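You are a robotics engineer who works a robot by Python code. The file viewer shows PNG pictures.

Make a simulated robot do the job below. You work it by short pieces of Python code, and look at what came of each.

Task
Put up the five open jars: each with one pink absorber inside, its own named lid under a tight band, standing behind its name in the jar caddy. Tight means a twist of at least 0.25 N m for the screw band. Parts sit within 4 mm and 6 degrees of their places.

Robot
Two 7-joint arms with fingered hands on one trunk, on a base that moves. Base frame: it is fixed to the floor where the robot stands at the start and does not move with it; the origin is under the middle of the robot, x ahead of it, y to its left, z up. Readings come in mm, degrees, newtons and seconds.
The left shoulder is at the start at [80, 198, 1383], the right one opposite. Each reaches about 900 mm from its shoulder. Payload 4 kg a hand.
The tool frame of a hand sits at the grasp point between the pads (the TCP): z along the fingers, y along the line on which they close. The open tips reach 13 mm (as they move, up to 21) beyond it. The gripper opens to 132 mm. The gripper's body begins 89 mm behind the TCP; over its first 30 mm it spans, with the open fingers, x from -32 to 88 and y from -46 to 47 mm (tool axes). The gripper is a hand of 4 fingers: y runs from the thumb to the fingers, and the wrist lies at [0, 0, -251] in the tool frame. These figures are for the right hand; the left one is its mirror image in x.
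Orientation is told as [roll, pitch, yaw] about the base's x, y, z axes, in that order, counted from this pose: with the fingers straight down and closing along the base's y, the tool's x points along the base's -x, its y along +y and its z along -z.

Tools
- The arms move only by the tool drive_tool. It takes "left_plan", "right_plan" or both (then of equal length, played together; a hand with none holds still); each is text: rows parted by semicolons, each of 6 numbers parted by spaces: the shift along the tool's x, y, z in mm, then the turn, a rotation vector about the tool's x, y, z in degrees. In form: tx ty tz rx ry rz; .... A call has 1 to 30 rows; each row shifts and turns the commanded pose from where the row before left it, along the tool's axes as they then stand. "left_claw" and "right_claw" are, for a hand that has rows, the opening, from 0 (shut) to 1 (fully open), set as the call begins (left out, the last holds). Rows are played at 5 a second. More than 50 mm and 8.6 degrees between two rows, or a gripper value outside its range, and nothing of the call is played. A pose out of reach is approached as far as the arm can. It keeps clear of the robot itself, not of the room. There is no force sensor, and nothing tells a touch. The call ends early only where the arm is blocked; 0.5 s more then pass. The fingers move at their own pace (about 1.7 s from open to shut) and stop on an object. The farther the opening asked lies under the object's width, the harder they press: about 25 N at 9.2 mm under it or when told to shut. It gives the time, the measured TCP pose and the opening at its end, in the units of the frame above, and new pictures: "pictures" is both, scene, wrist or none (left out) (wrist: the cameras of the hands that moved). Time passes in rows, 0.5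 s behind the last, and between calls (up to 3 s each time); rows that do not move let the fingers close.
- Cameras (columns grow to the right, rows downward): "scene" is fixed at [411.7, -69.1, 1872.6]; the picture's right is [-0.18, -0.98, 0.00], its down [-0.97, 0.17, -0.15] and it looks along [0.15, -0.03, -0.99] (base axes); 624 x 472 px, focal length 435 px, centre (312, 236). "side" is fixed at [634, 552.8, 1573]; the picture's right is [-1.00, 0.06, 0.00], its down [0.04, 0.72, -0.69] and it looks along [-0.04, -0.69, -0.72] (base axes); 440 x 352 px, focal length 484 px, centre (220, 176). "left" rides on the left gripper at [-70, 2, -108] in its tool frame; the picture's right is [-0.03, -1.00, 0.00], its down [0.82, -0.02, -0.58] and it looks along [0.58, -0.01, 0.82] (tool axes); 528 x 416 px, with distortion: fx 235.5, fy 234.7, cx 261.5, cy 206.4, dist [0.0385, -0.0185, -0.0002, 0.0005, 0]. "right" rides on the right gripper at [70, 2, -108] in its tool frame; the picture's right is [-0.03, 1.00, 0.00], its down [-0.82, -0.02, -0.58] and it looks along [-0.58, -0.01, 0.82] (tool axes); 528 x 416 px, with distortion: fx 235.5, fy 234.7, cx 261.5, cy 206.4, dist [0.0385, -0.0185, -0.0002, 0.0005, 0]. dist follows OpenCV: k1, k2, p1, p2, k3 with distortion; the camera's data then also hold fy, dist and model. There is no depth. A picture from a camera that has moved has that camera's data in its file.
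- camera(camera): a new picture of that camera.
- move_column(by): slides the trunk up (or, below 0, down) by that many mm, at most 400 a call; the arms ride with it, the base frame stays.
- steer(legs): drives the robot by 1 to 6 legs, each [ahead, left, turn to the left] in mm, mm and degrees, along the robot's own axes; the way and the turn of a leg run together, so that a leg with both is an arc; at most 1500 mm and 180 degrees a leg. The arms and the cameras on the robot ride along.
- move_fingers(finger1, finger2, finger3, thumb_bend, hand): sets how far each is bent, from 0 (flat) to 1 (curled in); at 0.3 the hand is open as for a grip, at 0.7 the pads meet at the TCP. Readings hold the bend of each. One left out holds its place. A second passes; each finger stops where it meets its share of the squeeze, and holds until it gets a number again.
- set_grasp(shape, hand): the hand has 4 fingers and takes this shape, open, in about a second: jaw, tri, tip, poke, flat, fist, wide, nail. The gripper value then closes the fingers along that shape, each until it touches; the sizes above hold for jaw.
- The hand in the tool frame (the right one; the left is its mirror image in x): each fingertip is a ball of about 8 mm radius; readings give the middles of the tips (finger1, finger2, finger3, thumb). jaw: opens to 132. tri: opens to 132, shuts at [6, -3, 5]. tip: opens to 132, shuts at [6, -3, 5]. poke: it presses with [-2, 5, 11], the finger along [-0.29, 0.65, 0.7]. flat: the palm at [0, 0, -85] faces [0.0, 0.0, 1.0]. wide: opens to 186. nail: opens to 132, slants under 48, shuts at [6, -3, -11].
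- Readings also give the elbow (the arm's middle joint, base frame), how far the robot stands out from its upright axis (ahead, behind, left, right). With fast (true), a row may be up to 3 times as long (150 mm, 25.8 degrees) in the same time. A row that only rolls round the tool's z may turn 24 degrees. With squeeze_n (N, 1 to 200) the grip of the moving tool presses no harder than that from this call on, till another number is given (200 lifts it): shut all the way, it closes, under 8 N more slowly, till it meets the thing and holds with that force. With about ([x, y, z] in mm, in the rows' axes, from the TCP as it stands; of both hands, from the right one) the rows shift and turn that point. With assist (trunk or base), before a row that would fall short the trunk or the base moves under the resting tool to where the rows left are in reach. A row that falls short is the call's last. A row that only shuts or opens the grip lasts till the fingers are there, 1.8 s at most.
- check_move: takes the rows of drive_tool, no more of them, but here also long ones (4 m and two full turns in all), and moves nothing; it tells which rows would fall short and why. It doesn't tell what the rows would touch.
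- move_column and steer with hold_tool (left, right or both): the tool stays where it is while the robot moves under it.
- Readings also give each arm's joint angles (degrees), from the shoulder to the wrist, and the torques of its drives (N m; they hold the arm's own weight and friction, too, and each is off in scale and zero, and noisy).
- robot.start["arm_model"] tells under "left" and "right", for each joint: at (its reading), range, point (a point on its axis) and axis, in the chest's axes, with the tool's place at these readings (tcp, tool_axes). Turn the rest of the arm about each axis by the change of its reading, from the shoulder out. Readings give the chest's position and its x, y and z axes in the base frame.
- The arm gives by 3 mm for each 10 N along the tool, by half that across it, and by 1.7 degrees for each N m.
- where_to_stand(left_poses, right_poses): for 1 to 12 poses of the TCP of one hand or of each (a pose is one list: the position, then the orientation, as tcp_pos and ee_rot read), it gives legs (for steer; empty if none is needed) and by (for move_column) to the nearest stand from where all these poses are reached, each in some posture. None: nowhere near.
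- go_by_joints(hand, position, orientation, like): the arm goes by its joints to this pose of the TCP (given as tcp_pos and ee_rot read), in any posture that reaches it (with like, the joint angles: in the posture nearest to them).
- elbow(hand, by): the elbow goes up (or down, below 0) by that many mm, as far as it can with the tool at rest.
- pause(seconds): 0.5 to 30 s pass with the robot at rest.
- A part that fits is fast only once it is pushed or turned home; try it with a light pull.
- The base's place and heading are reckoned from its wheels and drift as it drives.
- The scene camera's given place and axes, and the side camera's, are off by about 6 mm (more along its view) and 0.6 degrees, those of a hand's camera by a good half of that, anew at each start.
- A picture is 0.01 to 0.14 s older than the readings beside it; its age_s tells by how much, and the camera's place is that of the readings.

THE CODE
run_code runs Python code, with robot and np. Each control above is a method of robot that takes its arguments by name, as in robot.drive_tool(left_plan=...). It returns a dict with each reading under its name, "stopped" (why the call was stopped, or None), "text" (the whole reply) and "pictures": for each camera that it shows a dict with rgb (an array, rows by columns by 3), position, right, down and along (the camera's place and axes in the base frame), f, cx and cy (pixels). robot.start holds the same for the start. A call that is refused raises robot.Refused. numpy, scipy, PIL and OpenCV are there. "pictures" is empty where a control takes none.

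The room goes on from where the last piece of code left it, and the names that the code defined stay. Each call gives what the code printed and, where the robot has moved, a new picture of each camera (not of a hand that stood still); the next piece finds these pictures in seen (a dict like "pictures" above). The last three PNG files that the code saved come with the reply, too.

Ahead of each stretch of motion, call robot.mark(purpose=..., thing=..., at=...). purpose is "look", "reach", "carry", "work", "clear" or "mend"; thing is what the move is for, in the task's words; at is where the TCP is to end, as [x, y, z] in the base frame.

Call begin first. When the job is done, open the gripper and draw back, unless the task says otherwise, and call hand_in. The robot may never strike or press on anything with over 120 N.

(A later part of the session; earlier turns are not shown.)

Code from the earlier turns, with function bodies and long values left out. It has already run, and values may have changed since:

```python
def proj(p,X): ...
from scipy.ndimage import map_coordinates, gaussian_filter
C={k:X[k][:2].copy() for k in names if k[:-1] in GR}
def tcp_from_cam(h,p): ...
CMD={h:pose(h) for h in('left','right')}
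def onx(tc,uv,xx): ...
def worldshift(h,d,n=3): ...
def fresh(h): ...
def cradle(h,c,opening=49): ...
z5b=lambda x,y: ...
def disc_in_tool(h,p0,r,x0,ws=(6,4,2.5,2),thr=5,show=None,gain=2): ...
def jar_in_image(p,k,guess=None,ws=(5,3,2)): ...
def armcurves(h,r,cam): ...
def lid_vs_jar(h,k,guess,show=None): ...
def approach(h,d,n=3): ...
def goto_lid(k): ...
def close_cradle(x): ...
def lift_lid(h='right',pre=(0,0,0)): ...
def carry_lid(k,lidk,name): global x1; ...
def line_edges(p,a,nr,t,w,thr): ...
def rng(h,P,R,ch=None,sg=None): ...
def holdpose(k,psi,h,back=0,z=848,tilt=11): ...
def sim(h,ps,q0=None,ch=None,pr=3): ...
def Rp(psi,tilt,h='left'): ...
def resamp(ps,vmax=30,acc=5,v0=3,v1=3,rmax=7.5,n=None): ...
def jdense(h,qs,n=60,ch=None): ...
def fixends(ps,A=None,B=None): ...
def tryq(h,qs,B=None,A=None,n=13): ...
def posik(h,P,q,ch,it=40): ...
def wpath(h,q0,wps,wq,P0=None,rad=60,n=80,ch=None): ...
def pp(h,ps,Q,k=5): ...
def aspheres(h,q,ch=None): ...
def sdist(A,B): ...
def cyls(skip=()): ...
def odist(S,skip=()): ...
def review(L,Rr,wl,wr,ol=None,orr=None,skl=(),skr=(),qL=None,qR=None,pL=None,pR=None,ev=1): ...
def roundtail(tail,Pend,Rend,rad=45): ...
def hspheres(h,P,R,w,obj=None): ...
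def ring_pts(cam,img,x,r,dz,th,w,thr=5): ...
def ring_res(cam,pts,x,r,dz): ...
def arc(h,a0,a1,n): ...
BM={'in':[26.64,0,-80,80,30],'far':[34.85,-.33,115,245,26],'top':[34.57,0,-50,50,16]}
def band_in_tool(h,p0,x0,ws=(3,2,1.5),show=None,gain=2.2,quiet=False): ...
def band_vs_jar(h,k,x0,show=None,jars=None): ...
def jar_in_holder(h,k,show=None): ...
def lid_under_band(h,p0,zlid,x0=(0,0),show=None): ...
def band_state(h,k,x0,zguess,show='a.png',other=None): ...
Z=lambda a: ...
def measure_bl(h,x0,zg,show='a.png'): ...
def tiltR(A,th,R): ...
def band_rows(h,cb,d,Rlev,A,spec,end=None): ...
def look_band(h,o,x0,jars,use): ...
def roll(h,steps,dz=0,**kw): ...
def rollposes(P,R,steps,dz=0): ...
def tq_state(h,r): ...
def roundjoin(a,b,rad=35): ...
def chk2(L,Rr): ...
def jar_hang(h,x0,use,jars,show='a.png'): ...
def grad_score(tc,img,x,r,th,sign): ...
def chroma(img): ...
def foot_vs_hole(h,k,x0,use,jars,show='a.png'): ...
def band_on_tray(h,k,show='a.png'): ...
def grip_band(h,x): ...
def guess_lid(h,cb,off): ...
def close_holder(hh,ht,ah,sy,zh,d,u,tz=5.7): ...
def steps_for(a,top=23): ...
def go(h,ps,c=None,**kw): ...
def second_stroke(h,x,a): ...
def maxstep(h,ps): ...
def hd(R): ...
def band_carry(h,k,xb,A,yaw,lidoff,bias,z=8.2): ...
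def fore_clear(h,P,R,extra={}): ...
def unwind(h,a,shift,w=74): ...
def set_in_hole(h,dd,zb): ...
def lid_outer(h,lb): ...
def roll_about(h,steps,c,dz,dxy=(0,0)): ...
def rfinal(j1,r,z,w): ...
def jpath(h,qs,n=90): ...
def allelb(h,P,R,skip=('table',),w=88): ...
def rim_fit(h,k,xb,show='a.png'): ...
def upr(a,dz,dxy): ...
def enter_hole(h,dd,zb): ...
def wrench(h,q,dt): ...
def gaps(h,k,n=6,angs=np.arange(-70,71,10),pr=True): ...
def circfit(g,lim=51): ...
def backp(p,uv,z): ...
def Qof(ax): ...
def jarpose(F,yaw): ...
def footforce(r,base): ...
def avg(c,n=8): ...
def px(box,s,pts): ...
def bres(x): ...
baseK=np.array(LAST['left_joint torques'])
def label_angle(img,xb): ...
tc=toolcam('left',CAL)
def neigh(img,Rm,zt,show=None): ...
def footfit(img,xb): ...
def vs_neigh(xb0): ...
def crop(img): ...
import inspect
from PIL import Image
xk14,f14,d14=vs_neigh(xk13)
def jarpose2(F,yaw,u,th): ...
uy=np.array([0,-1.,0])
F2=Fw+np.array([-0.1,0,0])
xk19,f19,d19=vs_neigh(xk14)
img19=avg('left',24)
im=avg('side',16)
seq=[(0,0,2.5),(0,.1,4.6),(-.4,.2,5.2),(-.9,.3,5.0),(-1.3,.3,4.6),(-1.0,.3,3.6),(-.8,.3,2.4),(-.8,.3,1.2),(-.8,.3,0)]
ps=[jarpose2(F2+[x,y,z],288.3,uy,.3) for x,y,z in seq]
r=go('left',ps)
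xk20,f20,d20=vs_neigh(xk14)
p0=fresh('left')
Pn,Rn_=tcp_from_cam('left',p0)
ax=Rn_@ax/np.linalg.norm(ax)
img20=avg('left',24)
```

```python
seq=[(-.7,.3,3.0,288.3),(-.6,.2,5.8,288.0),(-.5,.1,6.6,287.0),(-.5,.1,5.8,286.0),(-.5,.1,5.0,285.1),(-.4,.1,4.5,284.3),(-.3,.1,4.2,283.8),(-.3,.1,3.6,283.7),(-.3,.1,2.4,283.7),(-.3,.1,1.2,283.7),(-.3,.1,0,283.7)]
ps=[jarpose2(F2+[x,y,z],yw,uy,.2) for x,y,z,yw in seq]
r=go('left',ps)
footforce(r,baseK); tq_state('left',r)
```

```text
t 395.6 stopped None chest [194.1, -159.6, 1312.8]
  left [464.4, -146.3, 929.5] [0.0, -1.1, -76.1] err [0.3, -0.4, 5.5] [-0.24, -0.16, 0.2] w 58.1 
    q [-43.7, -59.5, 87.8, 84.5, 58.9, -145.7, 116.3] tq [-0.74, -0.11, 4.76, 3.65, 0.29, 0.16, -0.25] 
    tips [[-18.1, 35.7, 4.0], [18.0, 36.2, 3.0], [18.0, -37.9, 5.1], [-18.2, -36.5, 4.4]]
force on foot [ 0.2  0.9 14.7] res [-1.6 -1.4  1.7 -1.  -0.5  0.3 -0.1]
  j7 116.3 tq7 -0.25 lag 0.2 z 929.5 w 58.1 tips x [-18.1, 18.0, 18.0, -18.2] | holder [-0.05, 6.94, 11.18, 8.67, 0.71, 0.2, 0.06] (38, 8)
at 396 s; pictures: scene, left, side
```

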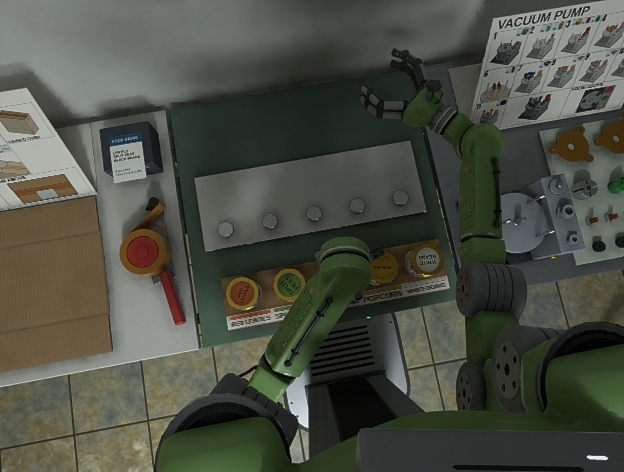

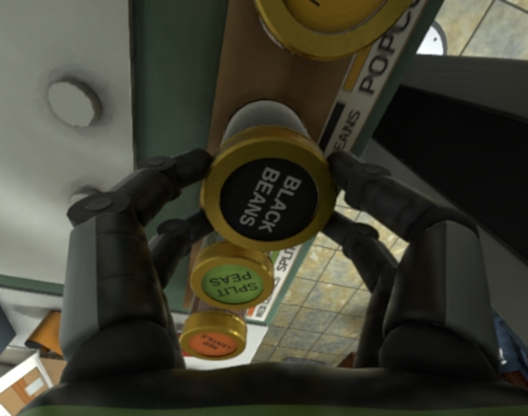

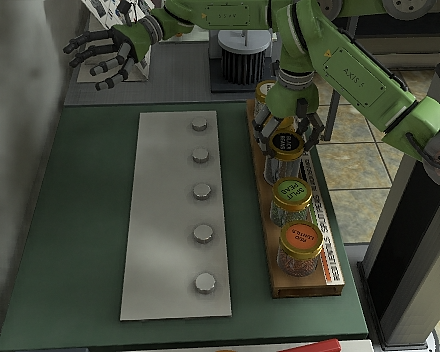

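```python
xk21,f21,d21=vs_neigh(xk14); print(xk21)
p0=fresh('left'); Pn,Rn_=tcp_from_cam('left',p0); print(Pn,CMD['left'][0])
ax=(f21-xk21[:3]); ax=Rn_@ax/np.linalg.norm(ax); print('axis down',ax, np.degrees(ax[:2]))
img21=avg('left',24); Image.fromarray(np.clip(img21[80:180,200:330]*2,0,255).astype(np.uint8)).resize((1040,800),Image.LANCZOS).save('b.png')
```

```text
left band [ 1.43 -1.28 -2.95 -0.77  1.28] res 0.198 [30, 26, 15]
label 112.0 spacing 208.1 foot [ 3.5 -0.6 94. ] foot-centre [-0.52 -0.9 ] top-centre [-1.3  -1.07]
[ 1.42856585 -1.27712353 -2.95174675 -0.77255581  1.28378509]
[ 464.71994724 -147.43183974  928.60194411] [ 464.07242597 -145.94734589  924.03258831]
axis down [ 0.00799158  0.00180975 -1.0000483 ] [0.45788393 0.10369098]
at 396 s; pictures: a.png, b.png
```

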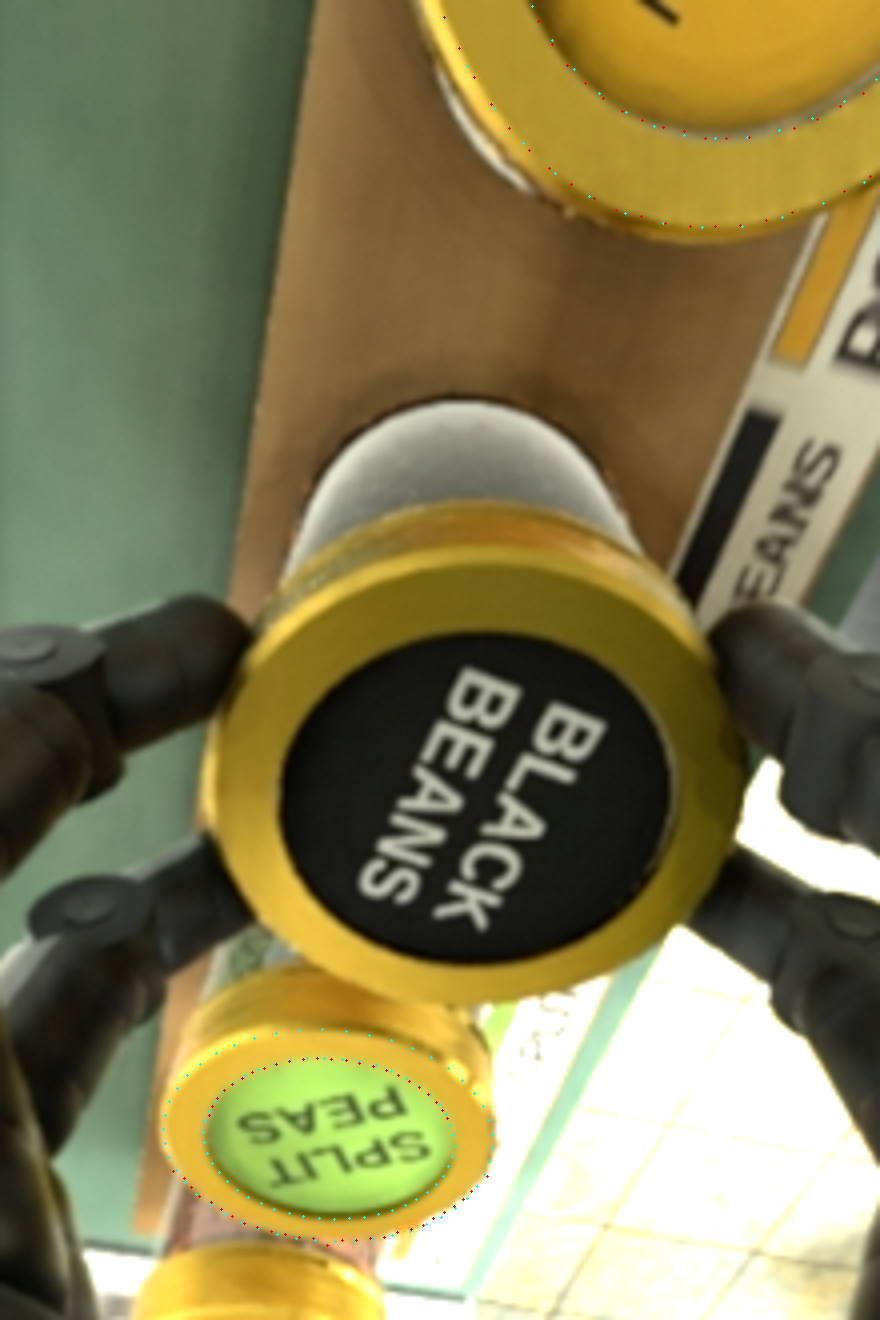

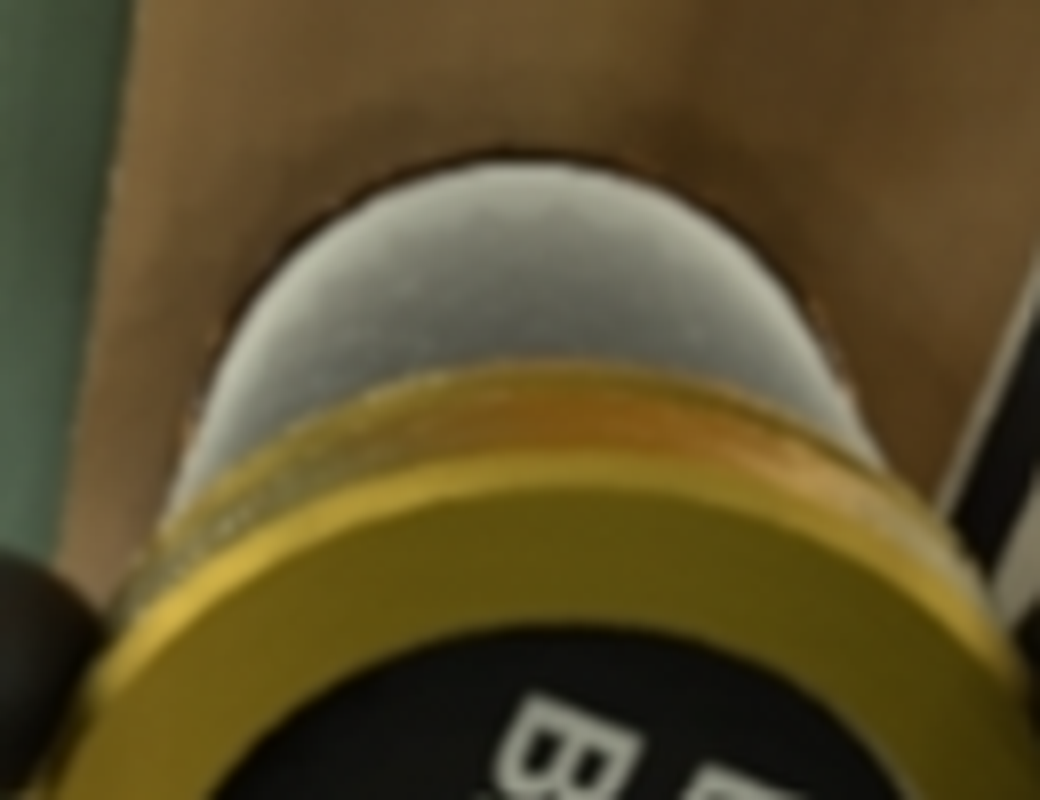

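```python
us=np.array([-0.9,-0.43,0]); F3=F2+np.array([-.3,.1,0])
seq=[(0,3.5,283.7),(0,6.5,283.9),(.2,7.8,284.6),(.3,6.5,285),(.4,5.2,285),(1.0,4.8,285),(1.8,4.6,285),(2.6,4.3,285),(2.2,3.4,285),(1.6,2.3,285),(1.2,1.1,285),(1.0,0,285)]
ps=[jarpose2(F3+a*us+[0,0,z],yw,uy,.2) for a,z,yw in seq]
r=go('left',ps)
footforce(r,baseK); tq_state('left',r)
```

```text
t 398.5 stopped None chest [194.1, -159.4, 1312.7]
  left [463.3, -146.4, 929.5] [0.0, -1.4, -75.2] err [0.1, -0.0, 5.5] [-0.52, -0.24, -0.2] w 58.1 
    q [-43.7, -60.2, 88.0, 84.8, 58.5, -145.0, 116.6] tq [-0.25, 1.1, 5.98, 4.02, 0.43, 0.31, -0.2] 
    tips [[-18.1, 35.7, 4.0], [18.0, 36.2, 3.0], [18.0, -37.9, 5.1], [-18.2, -36.5, 4.4]]
force on foot [ 0.2  1.5 12.7] res [-0.3 -0.5  2.2 -2.  -0.1  0.1  1.2]
  j7 116.6 tq7 -0.2 lag -0.2 z 929.5 w 58.1 tips x [-18.1, 18.0, 18.0, -18.2] | holder [-0.07, 6.92, 11.34, 8.69, 0.72, 0.21, 0.06] (38, 8)
at 398 s; pictures: scene, side
```

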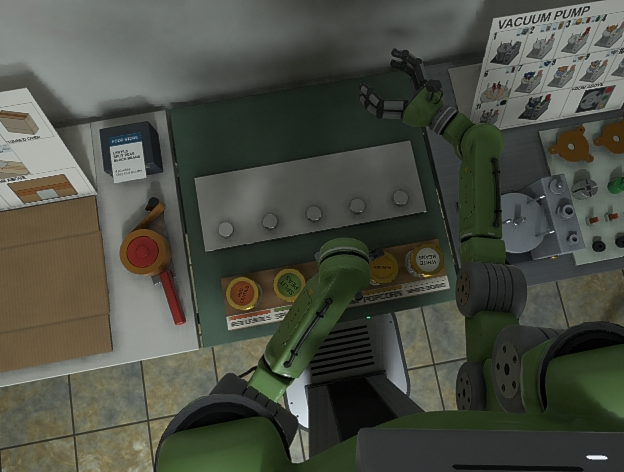

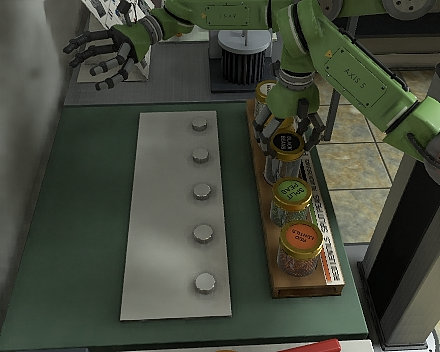

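```python
xk22,f22,d22=vs_neigh(xk14); print(xk22)
p0=fresh('left'); Pn,Rn_=tcp_from_cam('left',p0); print(Pn,CMD['left'][0])
ax=(f22-xk22[:3]); ax=Rn_@ax/np.linalg.norm(ax); print('axis down',ax, np.degrees(ax[:2]))
img22=avg('left',40)
def polar(img,f,rr=np.arange(28,46,.1),aa=np.arange(-85,85.1,.25)):
    th=np.array([arc('left',a,a,1)[0] for a in aa])
    X=np.stack([f[0]+np.outer(rr,np.cos(th)),f[1]+np.outer(rr,np.sin(th)),f[2]-2+0*np.outer(rr,th)],-1).reshape(-1,3)
    uv=proj(tc,X)[:,::-1].T
    return np.stack([map_coordinates(img[...,c],uv,order=3) for c in range(3)],1).reshape(len(rr),len(aa),3)[::-1]
o=np.vstack([polar(i,f) for i,f in((img19,f19),(img20,f20),(img21,f21),(img22,f22))])
Image.fromarray(np.clip(o*2.4,0,255).astype(np.uint8)).resize((1362,1080),Image.LANCZOS).save('b.png')
g=gaps('left',2,n=20)
```

```text
left band [ 1.75 -1.3  -2.46 -1.1   1.26] res 0.215 [30, 25, 15]
label 112.5 spacing 209.6 foot [ 2.8 -0.4 94.5] foot-centre [-1.12 -1.62] top-centre [-2.41 -0.56]
[ 1.74637952 -1.3043922  -2.463709   -1.10499181  1.25604164]
[ 461.8692845  -145.89428823  929.69740925] [ 463.19860881 -146.35274219  924.0326742 ]
axis down [ 0.01330817 -0.01090828 -0.99988894] [ 0.76250188 -0.62499845]
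Traceback (most recent call last):
  File "code352", line 13, in <module>
    g=gaps('left',2,n=20)
  File "code263", line 3, in gaps
    c0=Rm.T@(np.r_[C[k],836.07]-P_); nn=Rm.T@np.array([0,0,-1.]); Rx=Ro.from_rotvec([-nn[1],nn[0],0]); out=[]
                   ~^^^
KeyError: 2
at 398 s; pictures: a.png, b.png
```

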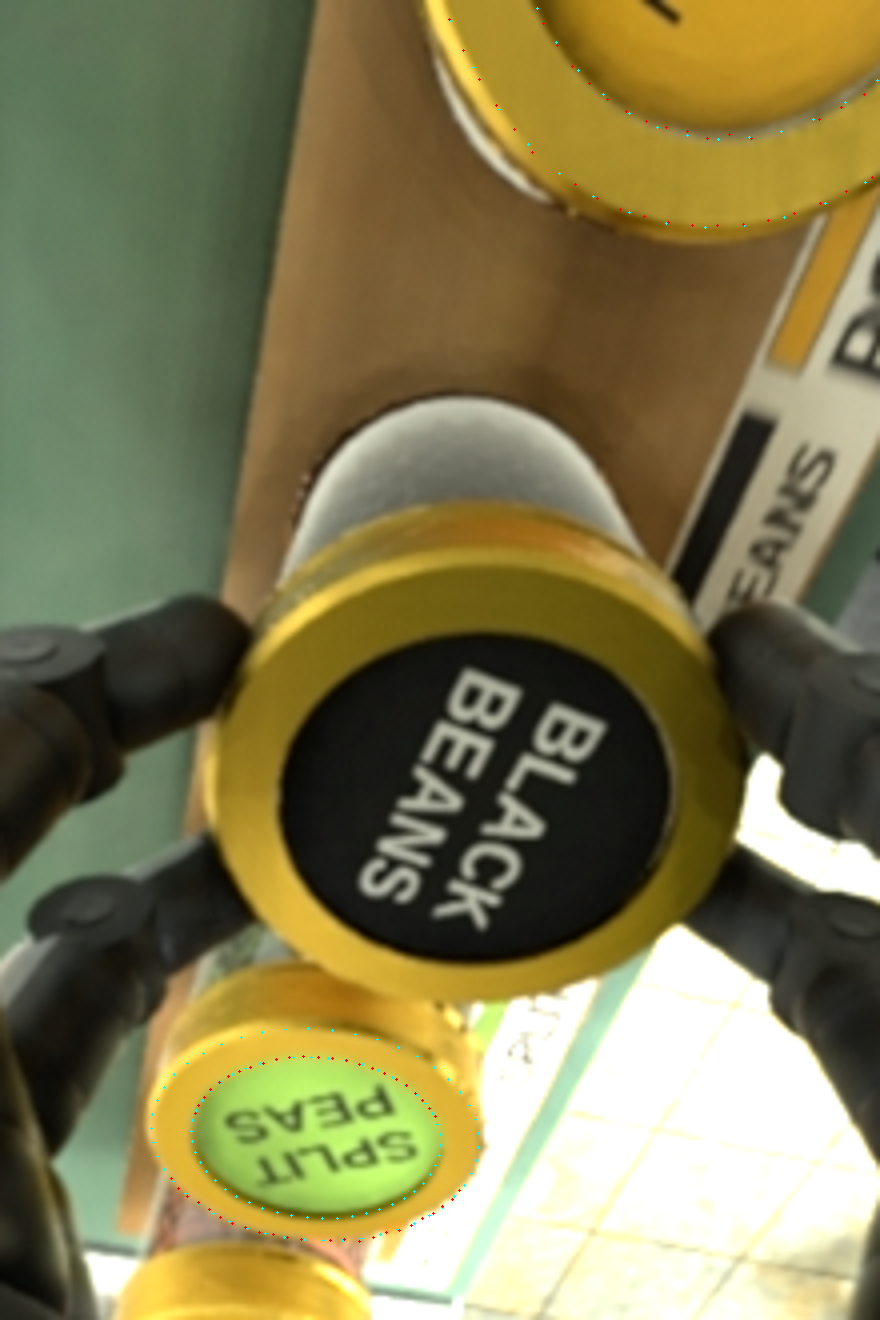

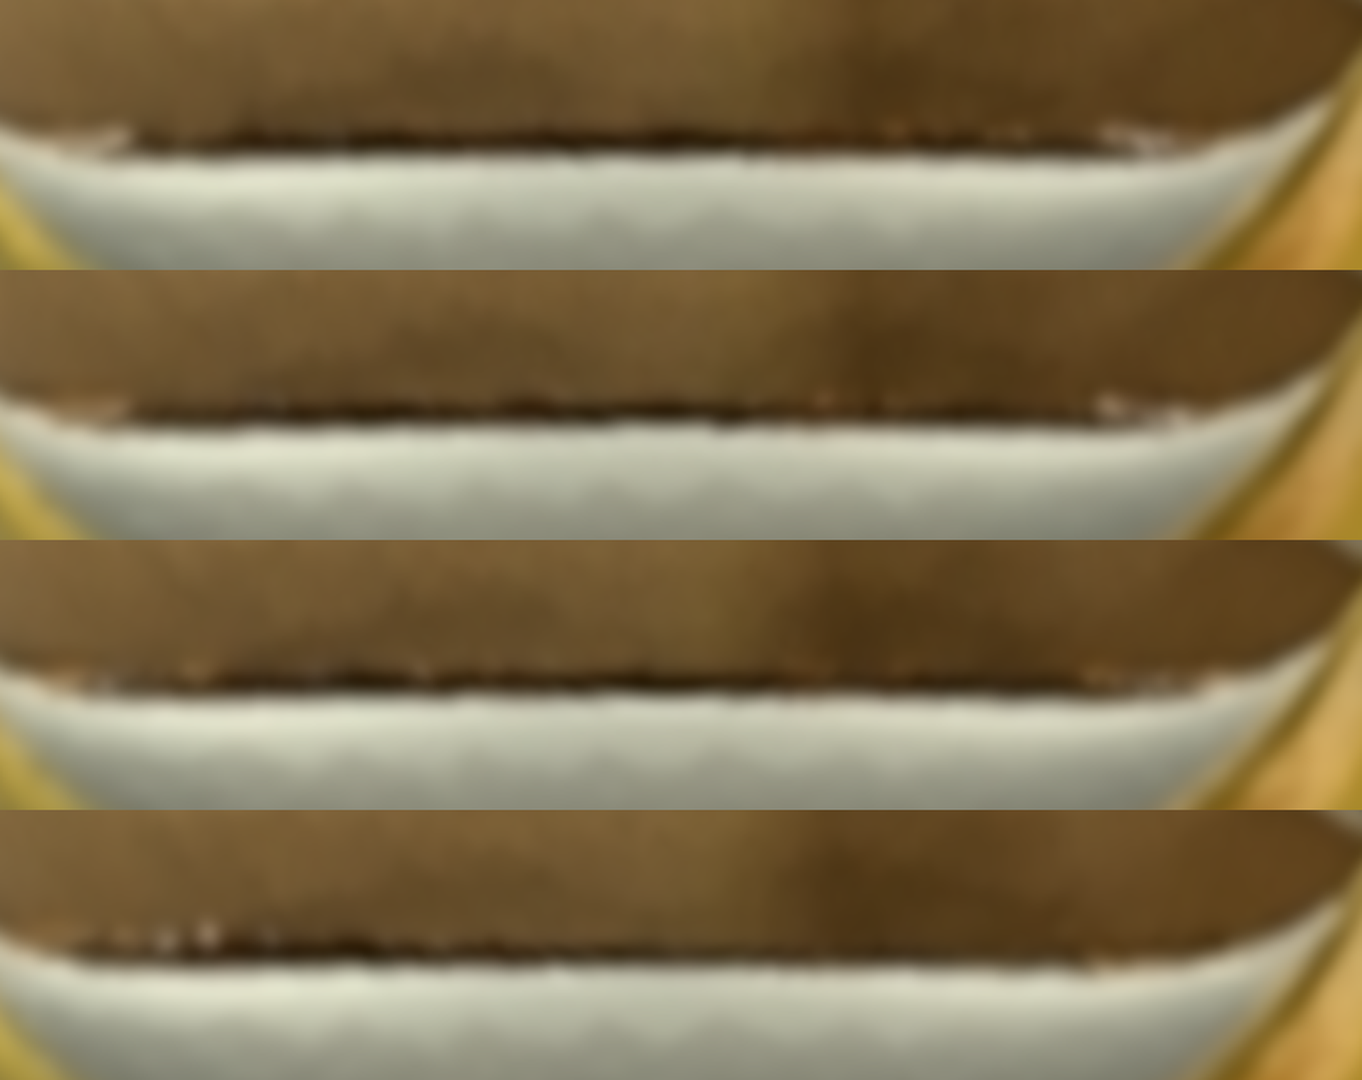

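```python
robot.mark(purpose="work",thing="black beans jar, eased into its hole in the jar caddy",at=[464,-139,928])
ul=np.array([0,1.,0])
seq=[(-.8,-.2,2.5,284.6,.3),(-.6,.3,4.6,284,.9),(-.5,1.2,5.4,283.6,1.5),(-.5,2.2,5.2,283.4,1.8),(-.5,3.2,4.9,283.3,1.8),(-.5,4.0,4.5,283.3,1.8)]
ps=[jarpose2(F3+[x,y,z],yw,ul,t) for x,y,z,yw,t in seq]
r=go('left',ps)
footforce(r,baseK); tq_state('left',r)
```

```text
t 400.2 stopped None chest [192.9, -159.2, 1311.9]
  left [463.3, -140.7, 930.6] [-0.6, -3.4, -76.6] err [-0.3, -2.1, 2.1] [-0.62, -0.11, 0.08] w 58.1 
    q [-41.0, -61.7, 85.9, 89.0, 59.2, -143.6, 112.1] tq [-0.42, 1.74, 8.5, 6.95, -0.06, -0.58, -0.25] 
    tips [[-18.1, 35.7, 4.0], [17.8, 35.7, 5.2], [18.0, -37.9, 5.1], [-18.2, -36.5, 4.4]]
force on foot [ 1.7 -1.8  2.1] res [-1.4 -1.6  1.1 -0.2 -0.5  0.4 -0.2]
  j7 112.1 tq7 -0.25 lag 0.08 z 930.6 w 58.1 tips x [-18.1, 17.8, 18.0, -18.2] | holder [-0.07, 6.9, 11.14, 8.68, 0.72, 0.2, 0.05] (38, 8)
at 400 s; pictures: scene, left, side
```

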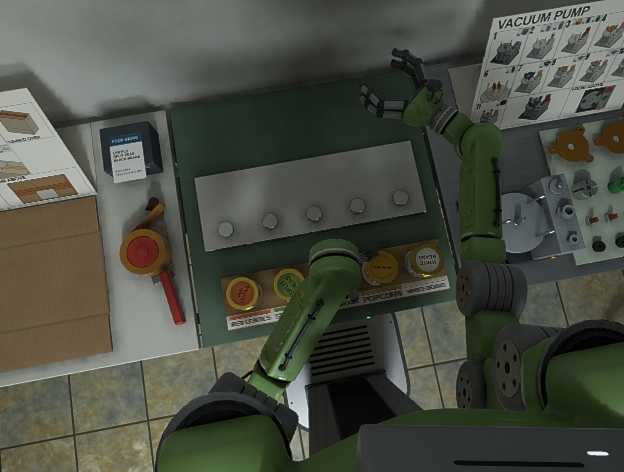

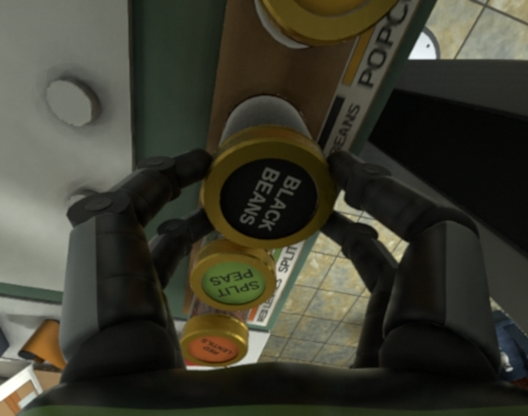

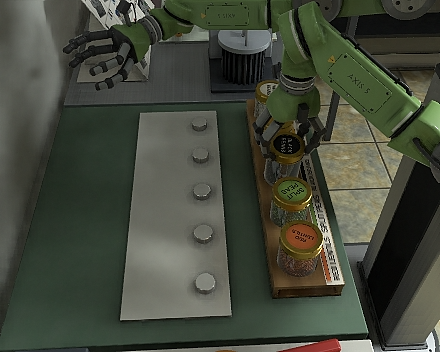

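```python
def meas(tag):
    xk_,f_,d_=vs_neigh(xk14)
    p0=fresh('left'); Pn,Rn_=tcp_from_cam('left',p0); print(Pn,CMD['left'][0])
    ax=(f_-xk_[:3]); ax=Rn_@ax/np.linalg.norm(ax); print('axis down',np.degrees(ax[:2]))
    im=avg('left',30); MS[tag]=(xk_,f_,d_,im,Pn,Rn_)
    return im,f_
MS={}
im,f_=meas(23)
o=np.vstack([polar(i,f) for i,f in((img21,f21),(img22,f22),(im,f_))])
Image.fromarray(np.clip(o*2.4,0,255).astype(np.uint8)).resize((1362,810),Image.LANCZOS).save('b.png')
```

```text
left band [ 1.74 -1.19 -1.98 -1.27 -0.69] res 0.172 [30, 24, 15]
numpy/_core/fromnumeric.py:3860: RuntimeWarning: Mean of empty slice.
  return _methods._mean(a, axis=axis, dtype=dtype,
numpy/_core/_methods.py:144: RuntimeWarning: invalid value encountered in scalar divide
  ret = ret.dtype.type(ret / rcount)
label 112.0 spacing 210.4 foot [ 0.3 -0.2 95. ] foot-centre [-1.6  -8.35] top-centre [-3.47 -1.27]
[ 462.69760069 -140.68434064  929.21405869] [ 463.56425814 -138.63724718  928.52720852]
axis down [ 1.101665   -4.18205529]
at 400 s; pictures: a.png, b.png
```

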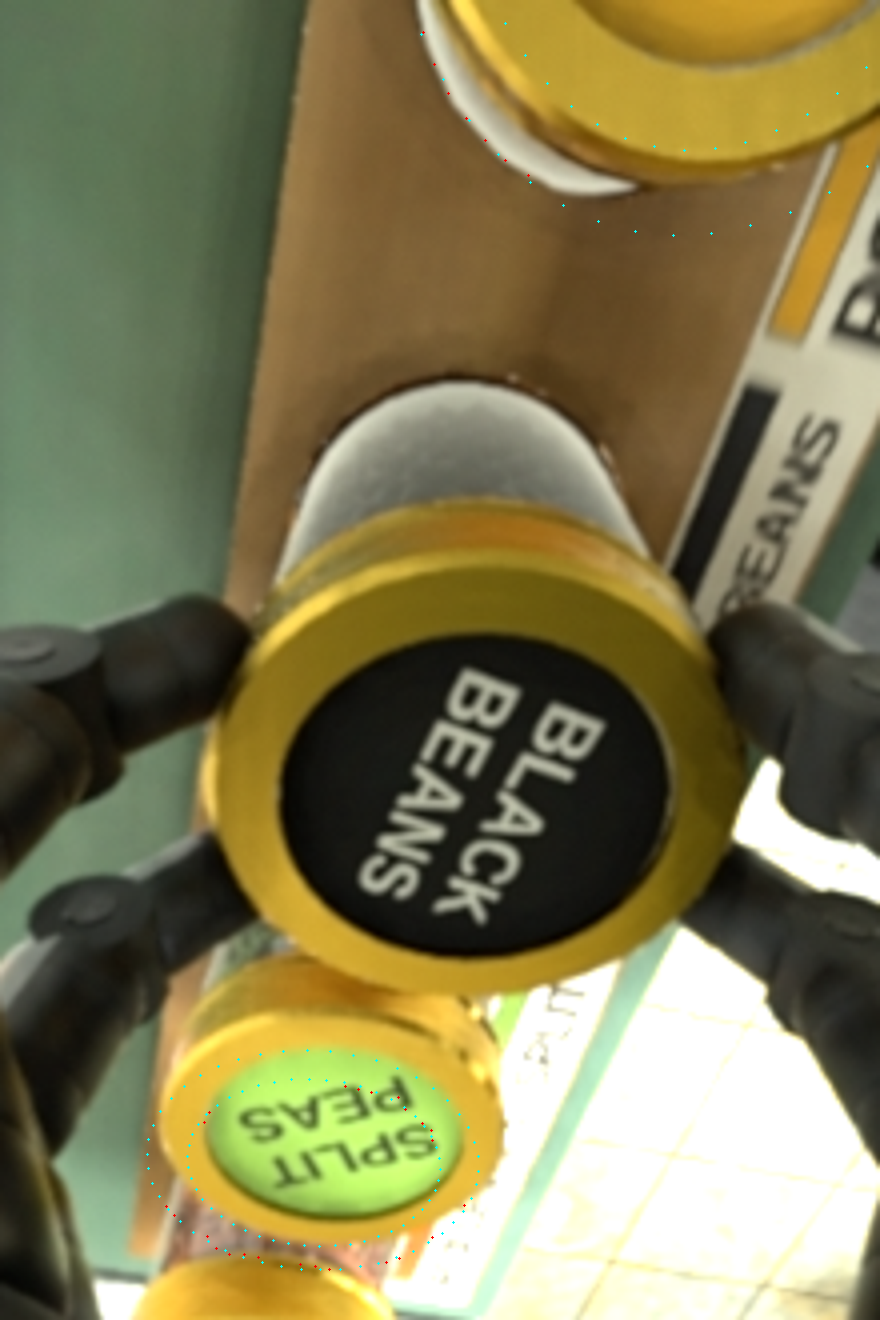

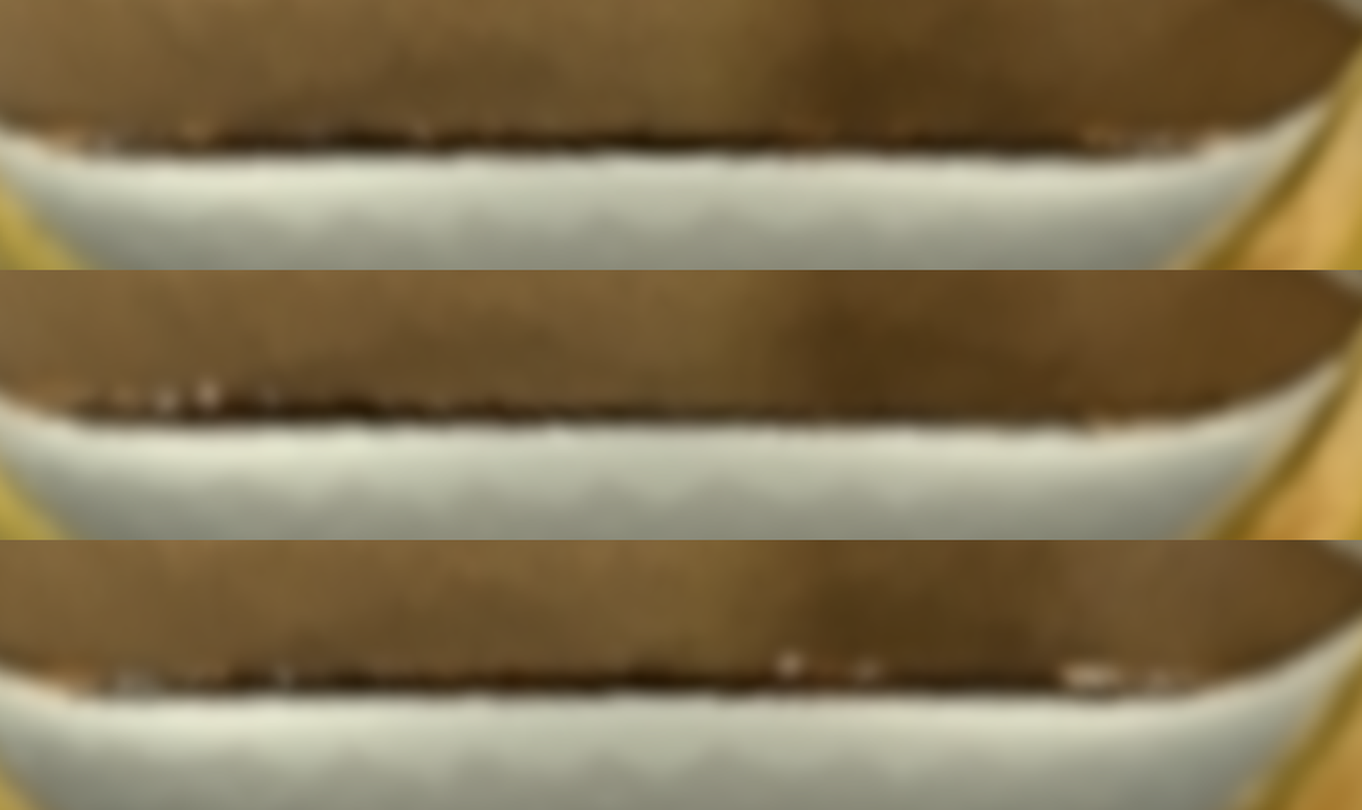

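```python
print(C); print(BM)
import dis
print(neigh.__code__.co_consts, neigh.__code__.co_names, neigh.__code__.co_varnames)
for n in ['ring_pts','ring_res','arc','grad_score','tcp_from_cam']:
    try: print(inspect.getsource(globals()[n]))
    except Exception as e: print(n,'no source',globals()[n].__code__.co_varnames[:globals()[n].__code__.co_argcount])
g=gaps('left','K',n=20)
```

```text
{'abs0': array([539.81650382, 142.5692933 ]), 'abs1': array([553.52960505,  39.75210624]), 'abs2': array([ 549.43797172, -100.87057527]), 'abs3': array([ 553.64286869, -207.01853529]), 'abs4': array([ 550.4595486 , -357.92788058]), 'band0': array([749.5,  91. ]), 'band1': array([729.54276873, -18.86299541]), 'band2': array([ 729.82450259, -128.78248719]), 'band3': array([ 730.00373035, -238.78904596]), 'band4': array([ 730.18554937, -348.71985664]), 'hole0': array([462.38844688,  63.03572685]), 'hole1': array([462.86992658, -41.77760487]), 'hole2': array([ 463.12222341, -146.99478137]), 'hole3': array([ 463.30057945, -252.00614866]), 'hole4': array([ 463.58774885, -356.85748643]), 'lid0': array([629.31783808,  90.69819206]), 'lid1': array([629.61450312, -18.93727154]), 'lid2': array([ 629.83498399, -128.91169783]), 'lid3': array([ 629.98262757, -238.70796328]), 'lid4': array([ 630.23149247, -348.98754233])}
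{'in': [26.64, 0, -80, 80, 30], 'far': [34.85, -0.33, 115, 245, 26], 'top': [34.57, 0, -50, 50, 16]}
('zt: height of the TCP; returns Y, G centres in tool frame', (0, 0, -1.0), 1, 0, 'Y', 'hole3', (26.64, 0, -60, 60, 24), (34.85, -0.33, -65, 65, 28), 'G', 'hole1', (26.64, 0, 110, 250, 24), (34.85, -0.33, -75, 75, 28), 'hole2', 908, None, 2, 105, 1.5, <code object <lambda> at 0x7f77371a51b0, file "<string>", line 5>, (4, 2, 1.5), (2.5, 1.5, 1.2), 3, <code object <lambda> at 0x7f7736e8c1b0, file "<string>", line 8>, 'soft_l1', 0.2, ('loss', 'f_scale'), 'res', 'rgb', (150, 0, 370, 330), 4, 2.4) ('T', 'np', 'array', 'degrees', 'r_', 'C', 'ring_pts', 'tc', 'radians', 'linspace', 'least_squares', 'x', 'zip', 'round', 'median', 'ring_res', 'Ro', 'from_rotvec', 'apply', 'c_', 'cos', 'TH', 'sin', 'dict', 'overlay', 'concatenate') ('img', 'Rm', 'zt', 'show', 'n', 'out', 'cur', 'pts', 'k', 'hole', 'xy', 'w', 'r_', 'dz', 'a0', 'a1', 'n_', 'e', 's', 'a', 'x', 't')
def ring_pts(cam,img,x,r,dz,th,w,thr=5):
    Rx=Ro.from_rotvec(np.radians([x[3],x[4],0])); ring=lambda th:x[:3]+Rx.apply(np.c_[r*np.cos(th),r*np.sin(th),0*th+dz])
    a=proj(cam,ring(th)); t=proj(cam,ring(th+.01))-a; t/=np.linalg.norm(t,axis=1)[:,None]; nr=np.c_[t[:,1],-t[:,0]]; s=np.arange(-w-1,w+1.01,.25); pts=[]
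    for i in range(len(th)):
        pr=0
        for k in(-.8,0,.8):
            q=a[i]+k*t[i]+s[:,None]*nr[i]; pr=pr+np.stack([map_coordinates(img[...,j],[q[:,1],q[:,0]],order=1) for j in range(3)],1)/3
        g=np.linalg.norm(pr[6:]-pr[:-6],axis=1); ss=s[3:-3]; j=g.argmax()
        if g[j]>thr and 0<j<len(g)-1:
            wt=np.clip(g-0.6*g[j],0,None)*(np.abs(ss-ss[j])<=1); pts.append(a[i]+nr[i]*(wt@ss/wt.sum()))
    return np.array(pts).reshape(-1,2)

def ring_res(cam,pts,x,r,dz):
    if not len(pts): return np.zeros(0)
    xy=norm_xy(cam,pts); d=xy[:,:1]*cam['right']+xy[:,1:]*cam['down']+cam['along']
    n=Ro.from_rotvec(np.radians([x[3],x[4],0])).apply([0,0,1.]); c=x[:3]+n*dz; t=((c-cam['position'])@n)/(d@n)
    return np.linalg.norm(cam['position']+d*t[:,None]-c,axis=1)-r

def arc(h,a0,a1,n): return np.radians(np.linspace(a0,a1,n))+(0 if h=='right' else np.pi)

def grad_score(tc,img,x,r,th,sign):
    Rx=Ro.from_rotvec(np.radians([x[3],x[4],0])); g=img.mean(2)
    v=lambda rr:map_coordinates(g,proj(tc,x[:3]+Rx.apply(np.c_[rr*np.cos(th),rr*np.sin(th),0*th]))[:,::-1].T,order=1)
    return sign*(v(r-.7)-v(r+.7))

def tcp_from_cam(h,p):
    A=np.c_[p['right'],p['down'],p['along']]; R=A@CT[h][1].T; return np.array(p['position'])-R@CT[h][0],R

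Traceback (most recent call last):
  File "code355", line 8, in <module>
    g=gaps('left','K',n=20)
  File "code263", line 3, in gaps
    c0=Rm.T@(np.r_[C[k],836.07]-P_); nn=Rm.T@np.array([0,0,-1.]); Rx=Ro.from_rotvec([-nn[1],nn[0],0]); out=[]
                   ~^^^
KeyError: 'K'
at 400 s; pictures: none, as the robot has not moved
```

```python
seq=[(-.7,3.9,4.2,1.2),(-.8,3.6,3.9,.6),(-.8,3.3,3.5,0),(-.8,3.0,3.0,-.6),(-.8,2.7,2.3,-1.0),(-.7,2.0,1.5,-.9),(-.6,1.3,.7,-.7),(-.5,.8,0,-.5)]
ps=[jarpose2(F3+[x,y,z],283.3,ul,t) for x,y,z,t in seq]
r=go('left',ps)
footforce(r,baseK); tq_state('left',r)
```

```text
t 402.3 stopped None chest [193.4, -157.9, 1313.0]
  left [462.5, -144.0, 928.7] [0.0, -1.1, -77.0] err [-1.1, 1.7, 4.7] [-0.54, -0.16, -0.3] w 58.1 
    q [-43.5, -60.5, 88.0, 84.8, 58.4, -145.1, 114.6] tq [-0.56, 2.54, 7.67, 5.61, 0.5, 0.46, -0.15] 
    tips [[-18.1, 35.7, 4.0], [17.8, 35.7, 5.2], [18.0, -37.9, 5.1], [-18.2, -36.5, 4.4]]
force on foot [-0.   2.   8.4] res [-0.8 -0.4  1.6 -1.5 -0.3  0.1  2.4]
  j7 114.6 tq7 -0.15 lag -0.3 z 928.7 w 58.1 tips x [-18.1, 17.8, 18.0, -18.2] | holder [-0.02, 6.62, 11.43, 8.72, 0.71, 0.22, 0.07] (38, 8)
at 402 s; pictures: scene, left, side
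```

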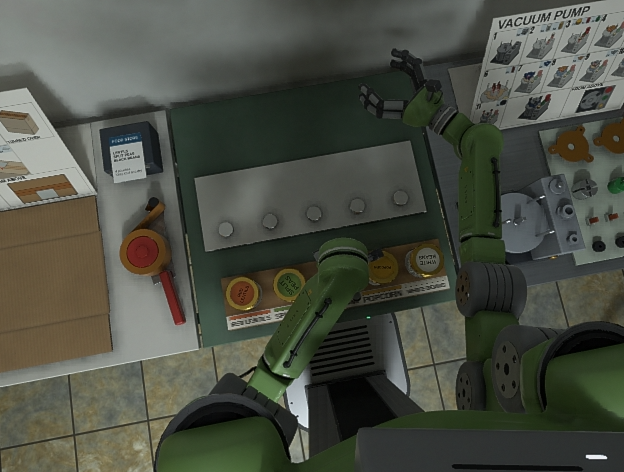

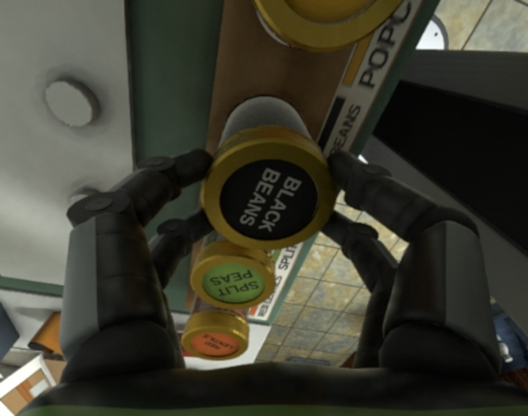

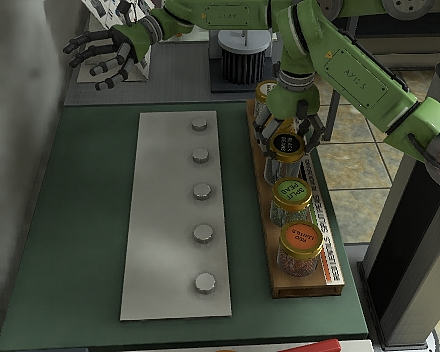

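```python
im,f_=meas(24)
o=np.vstack([polar(i,f) for i,f in((img21,f21),(MS[23][3],MS[23][1]),(im,f_))])
Image.fromarray(np.clip(o*2.4,0,255).astype(np.uint8)).resize((1362,810),Image.LANCZOS).save('b.png')
g=gaps('left','hole2',n=20)
im=avg('side',16); Image.fromarray(np.clip(im[120:230,240:330]*2,0,255).astype(np.uint8)).resize((810,990),Image.LANCZOS).save('c.png')
```

```text
left band [ 2.04 -1.3  -2.31 -1.37 -0.63] res 0.17 [30, 22, 15]
label 112.5 spacing 206.4 foot [ 0.7  0.1 94.7] foot-centre [-0.82 -2.38] top-centre [-2.91  0.56]
[ 462.22635166 -144.69645394  927.57506283] [ 463.56425814 -145.65236896  924.02337731]
axis down [ 1.23524765 -1.73450969]
ang [-70 -60 -50 -40 -30 -20 -10   0  10  20  30  40  50  60  70] 
jar [34.7 34.5 34.4 34.3 34.3 34.2 34.2 34.2 34.3 34.4 34.6 34.6 34.7 35.1
 36.2] 
rim [35.2 35.1 35.8 35.6 34.8 35.  35.6 35.8 35.2 34.2 34.5 35.2 35.3 35.1
 35. ] 
gap [ 0.5  0.6  1.4  1.3  0.5  0.8  1.4  1.6  0.9 -0.3 -0.1  0.6  0.5 -0.
 -1.2]
at 402 s; pictures: a.png, b.png, c.png
```

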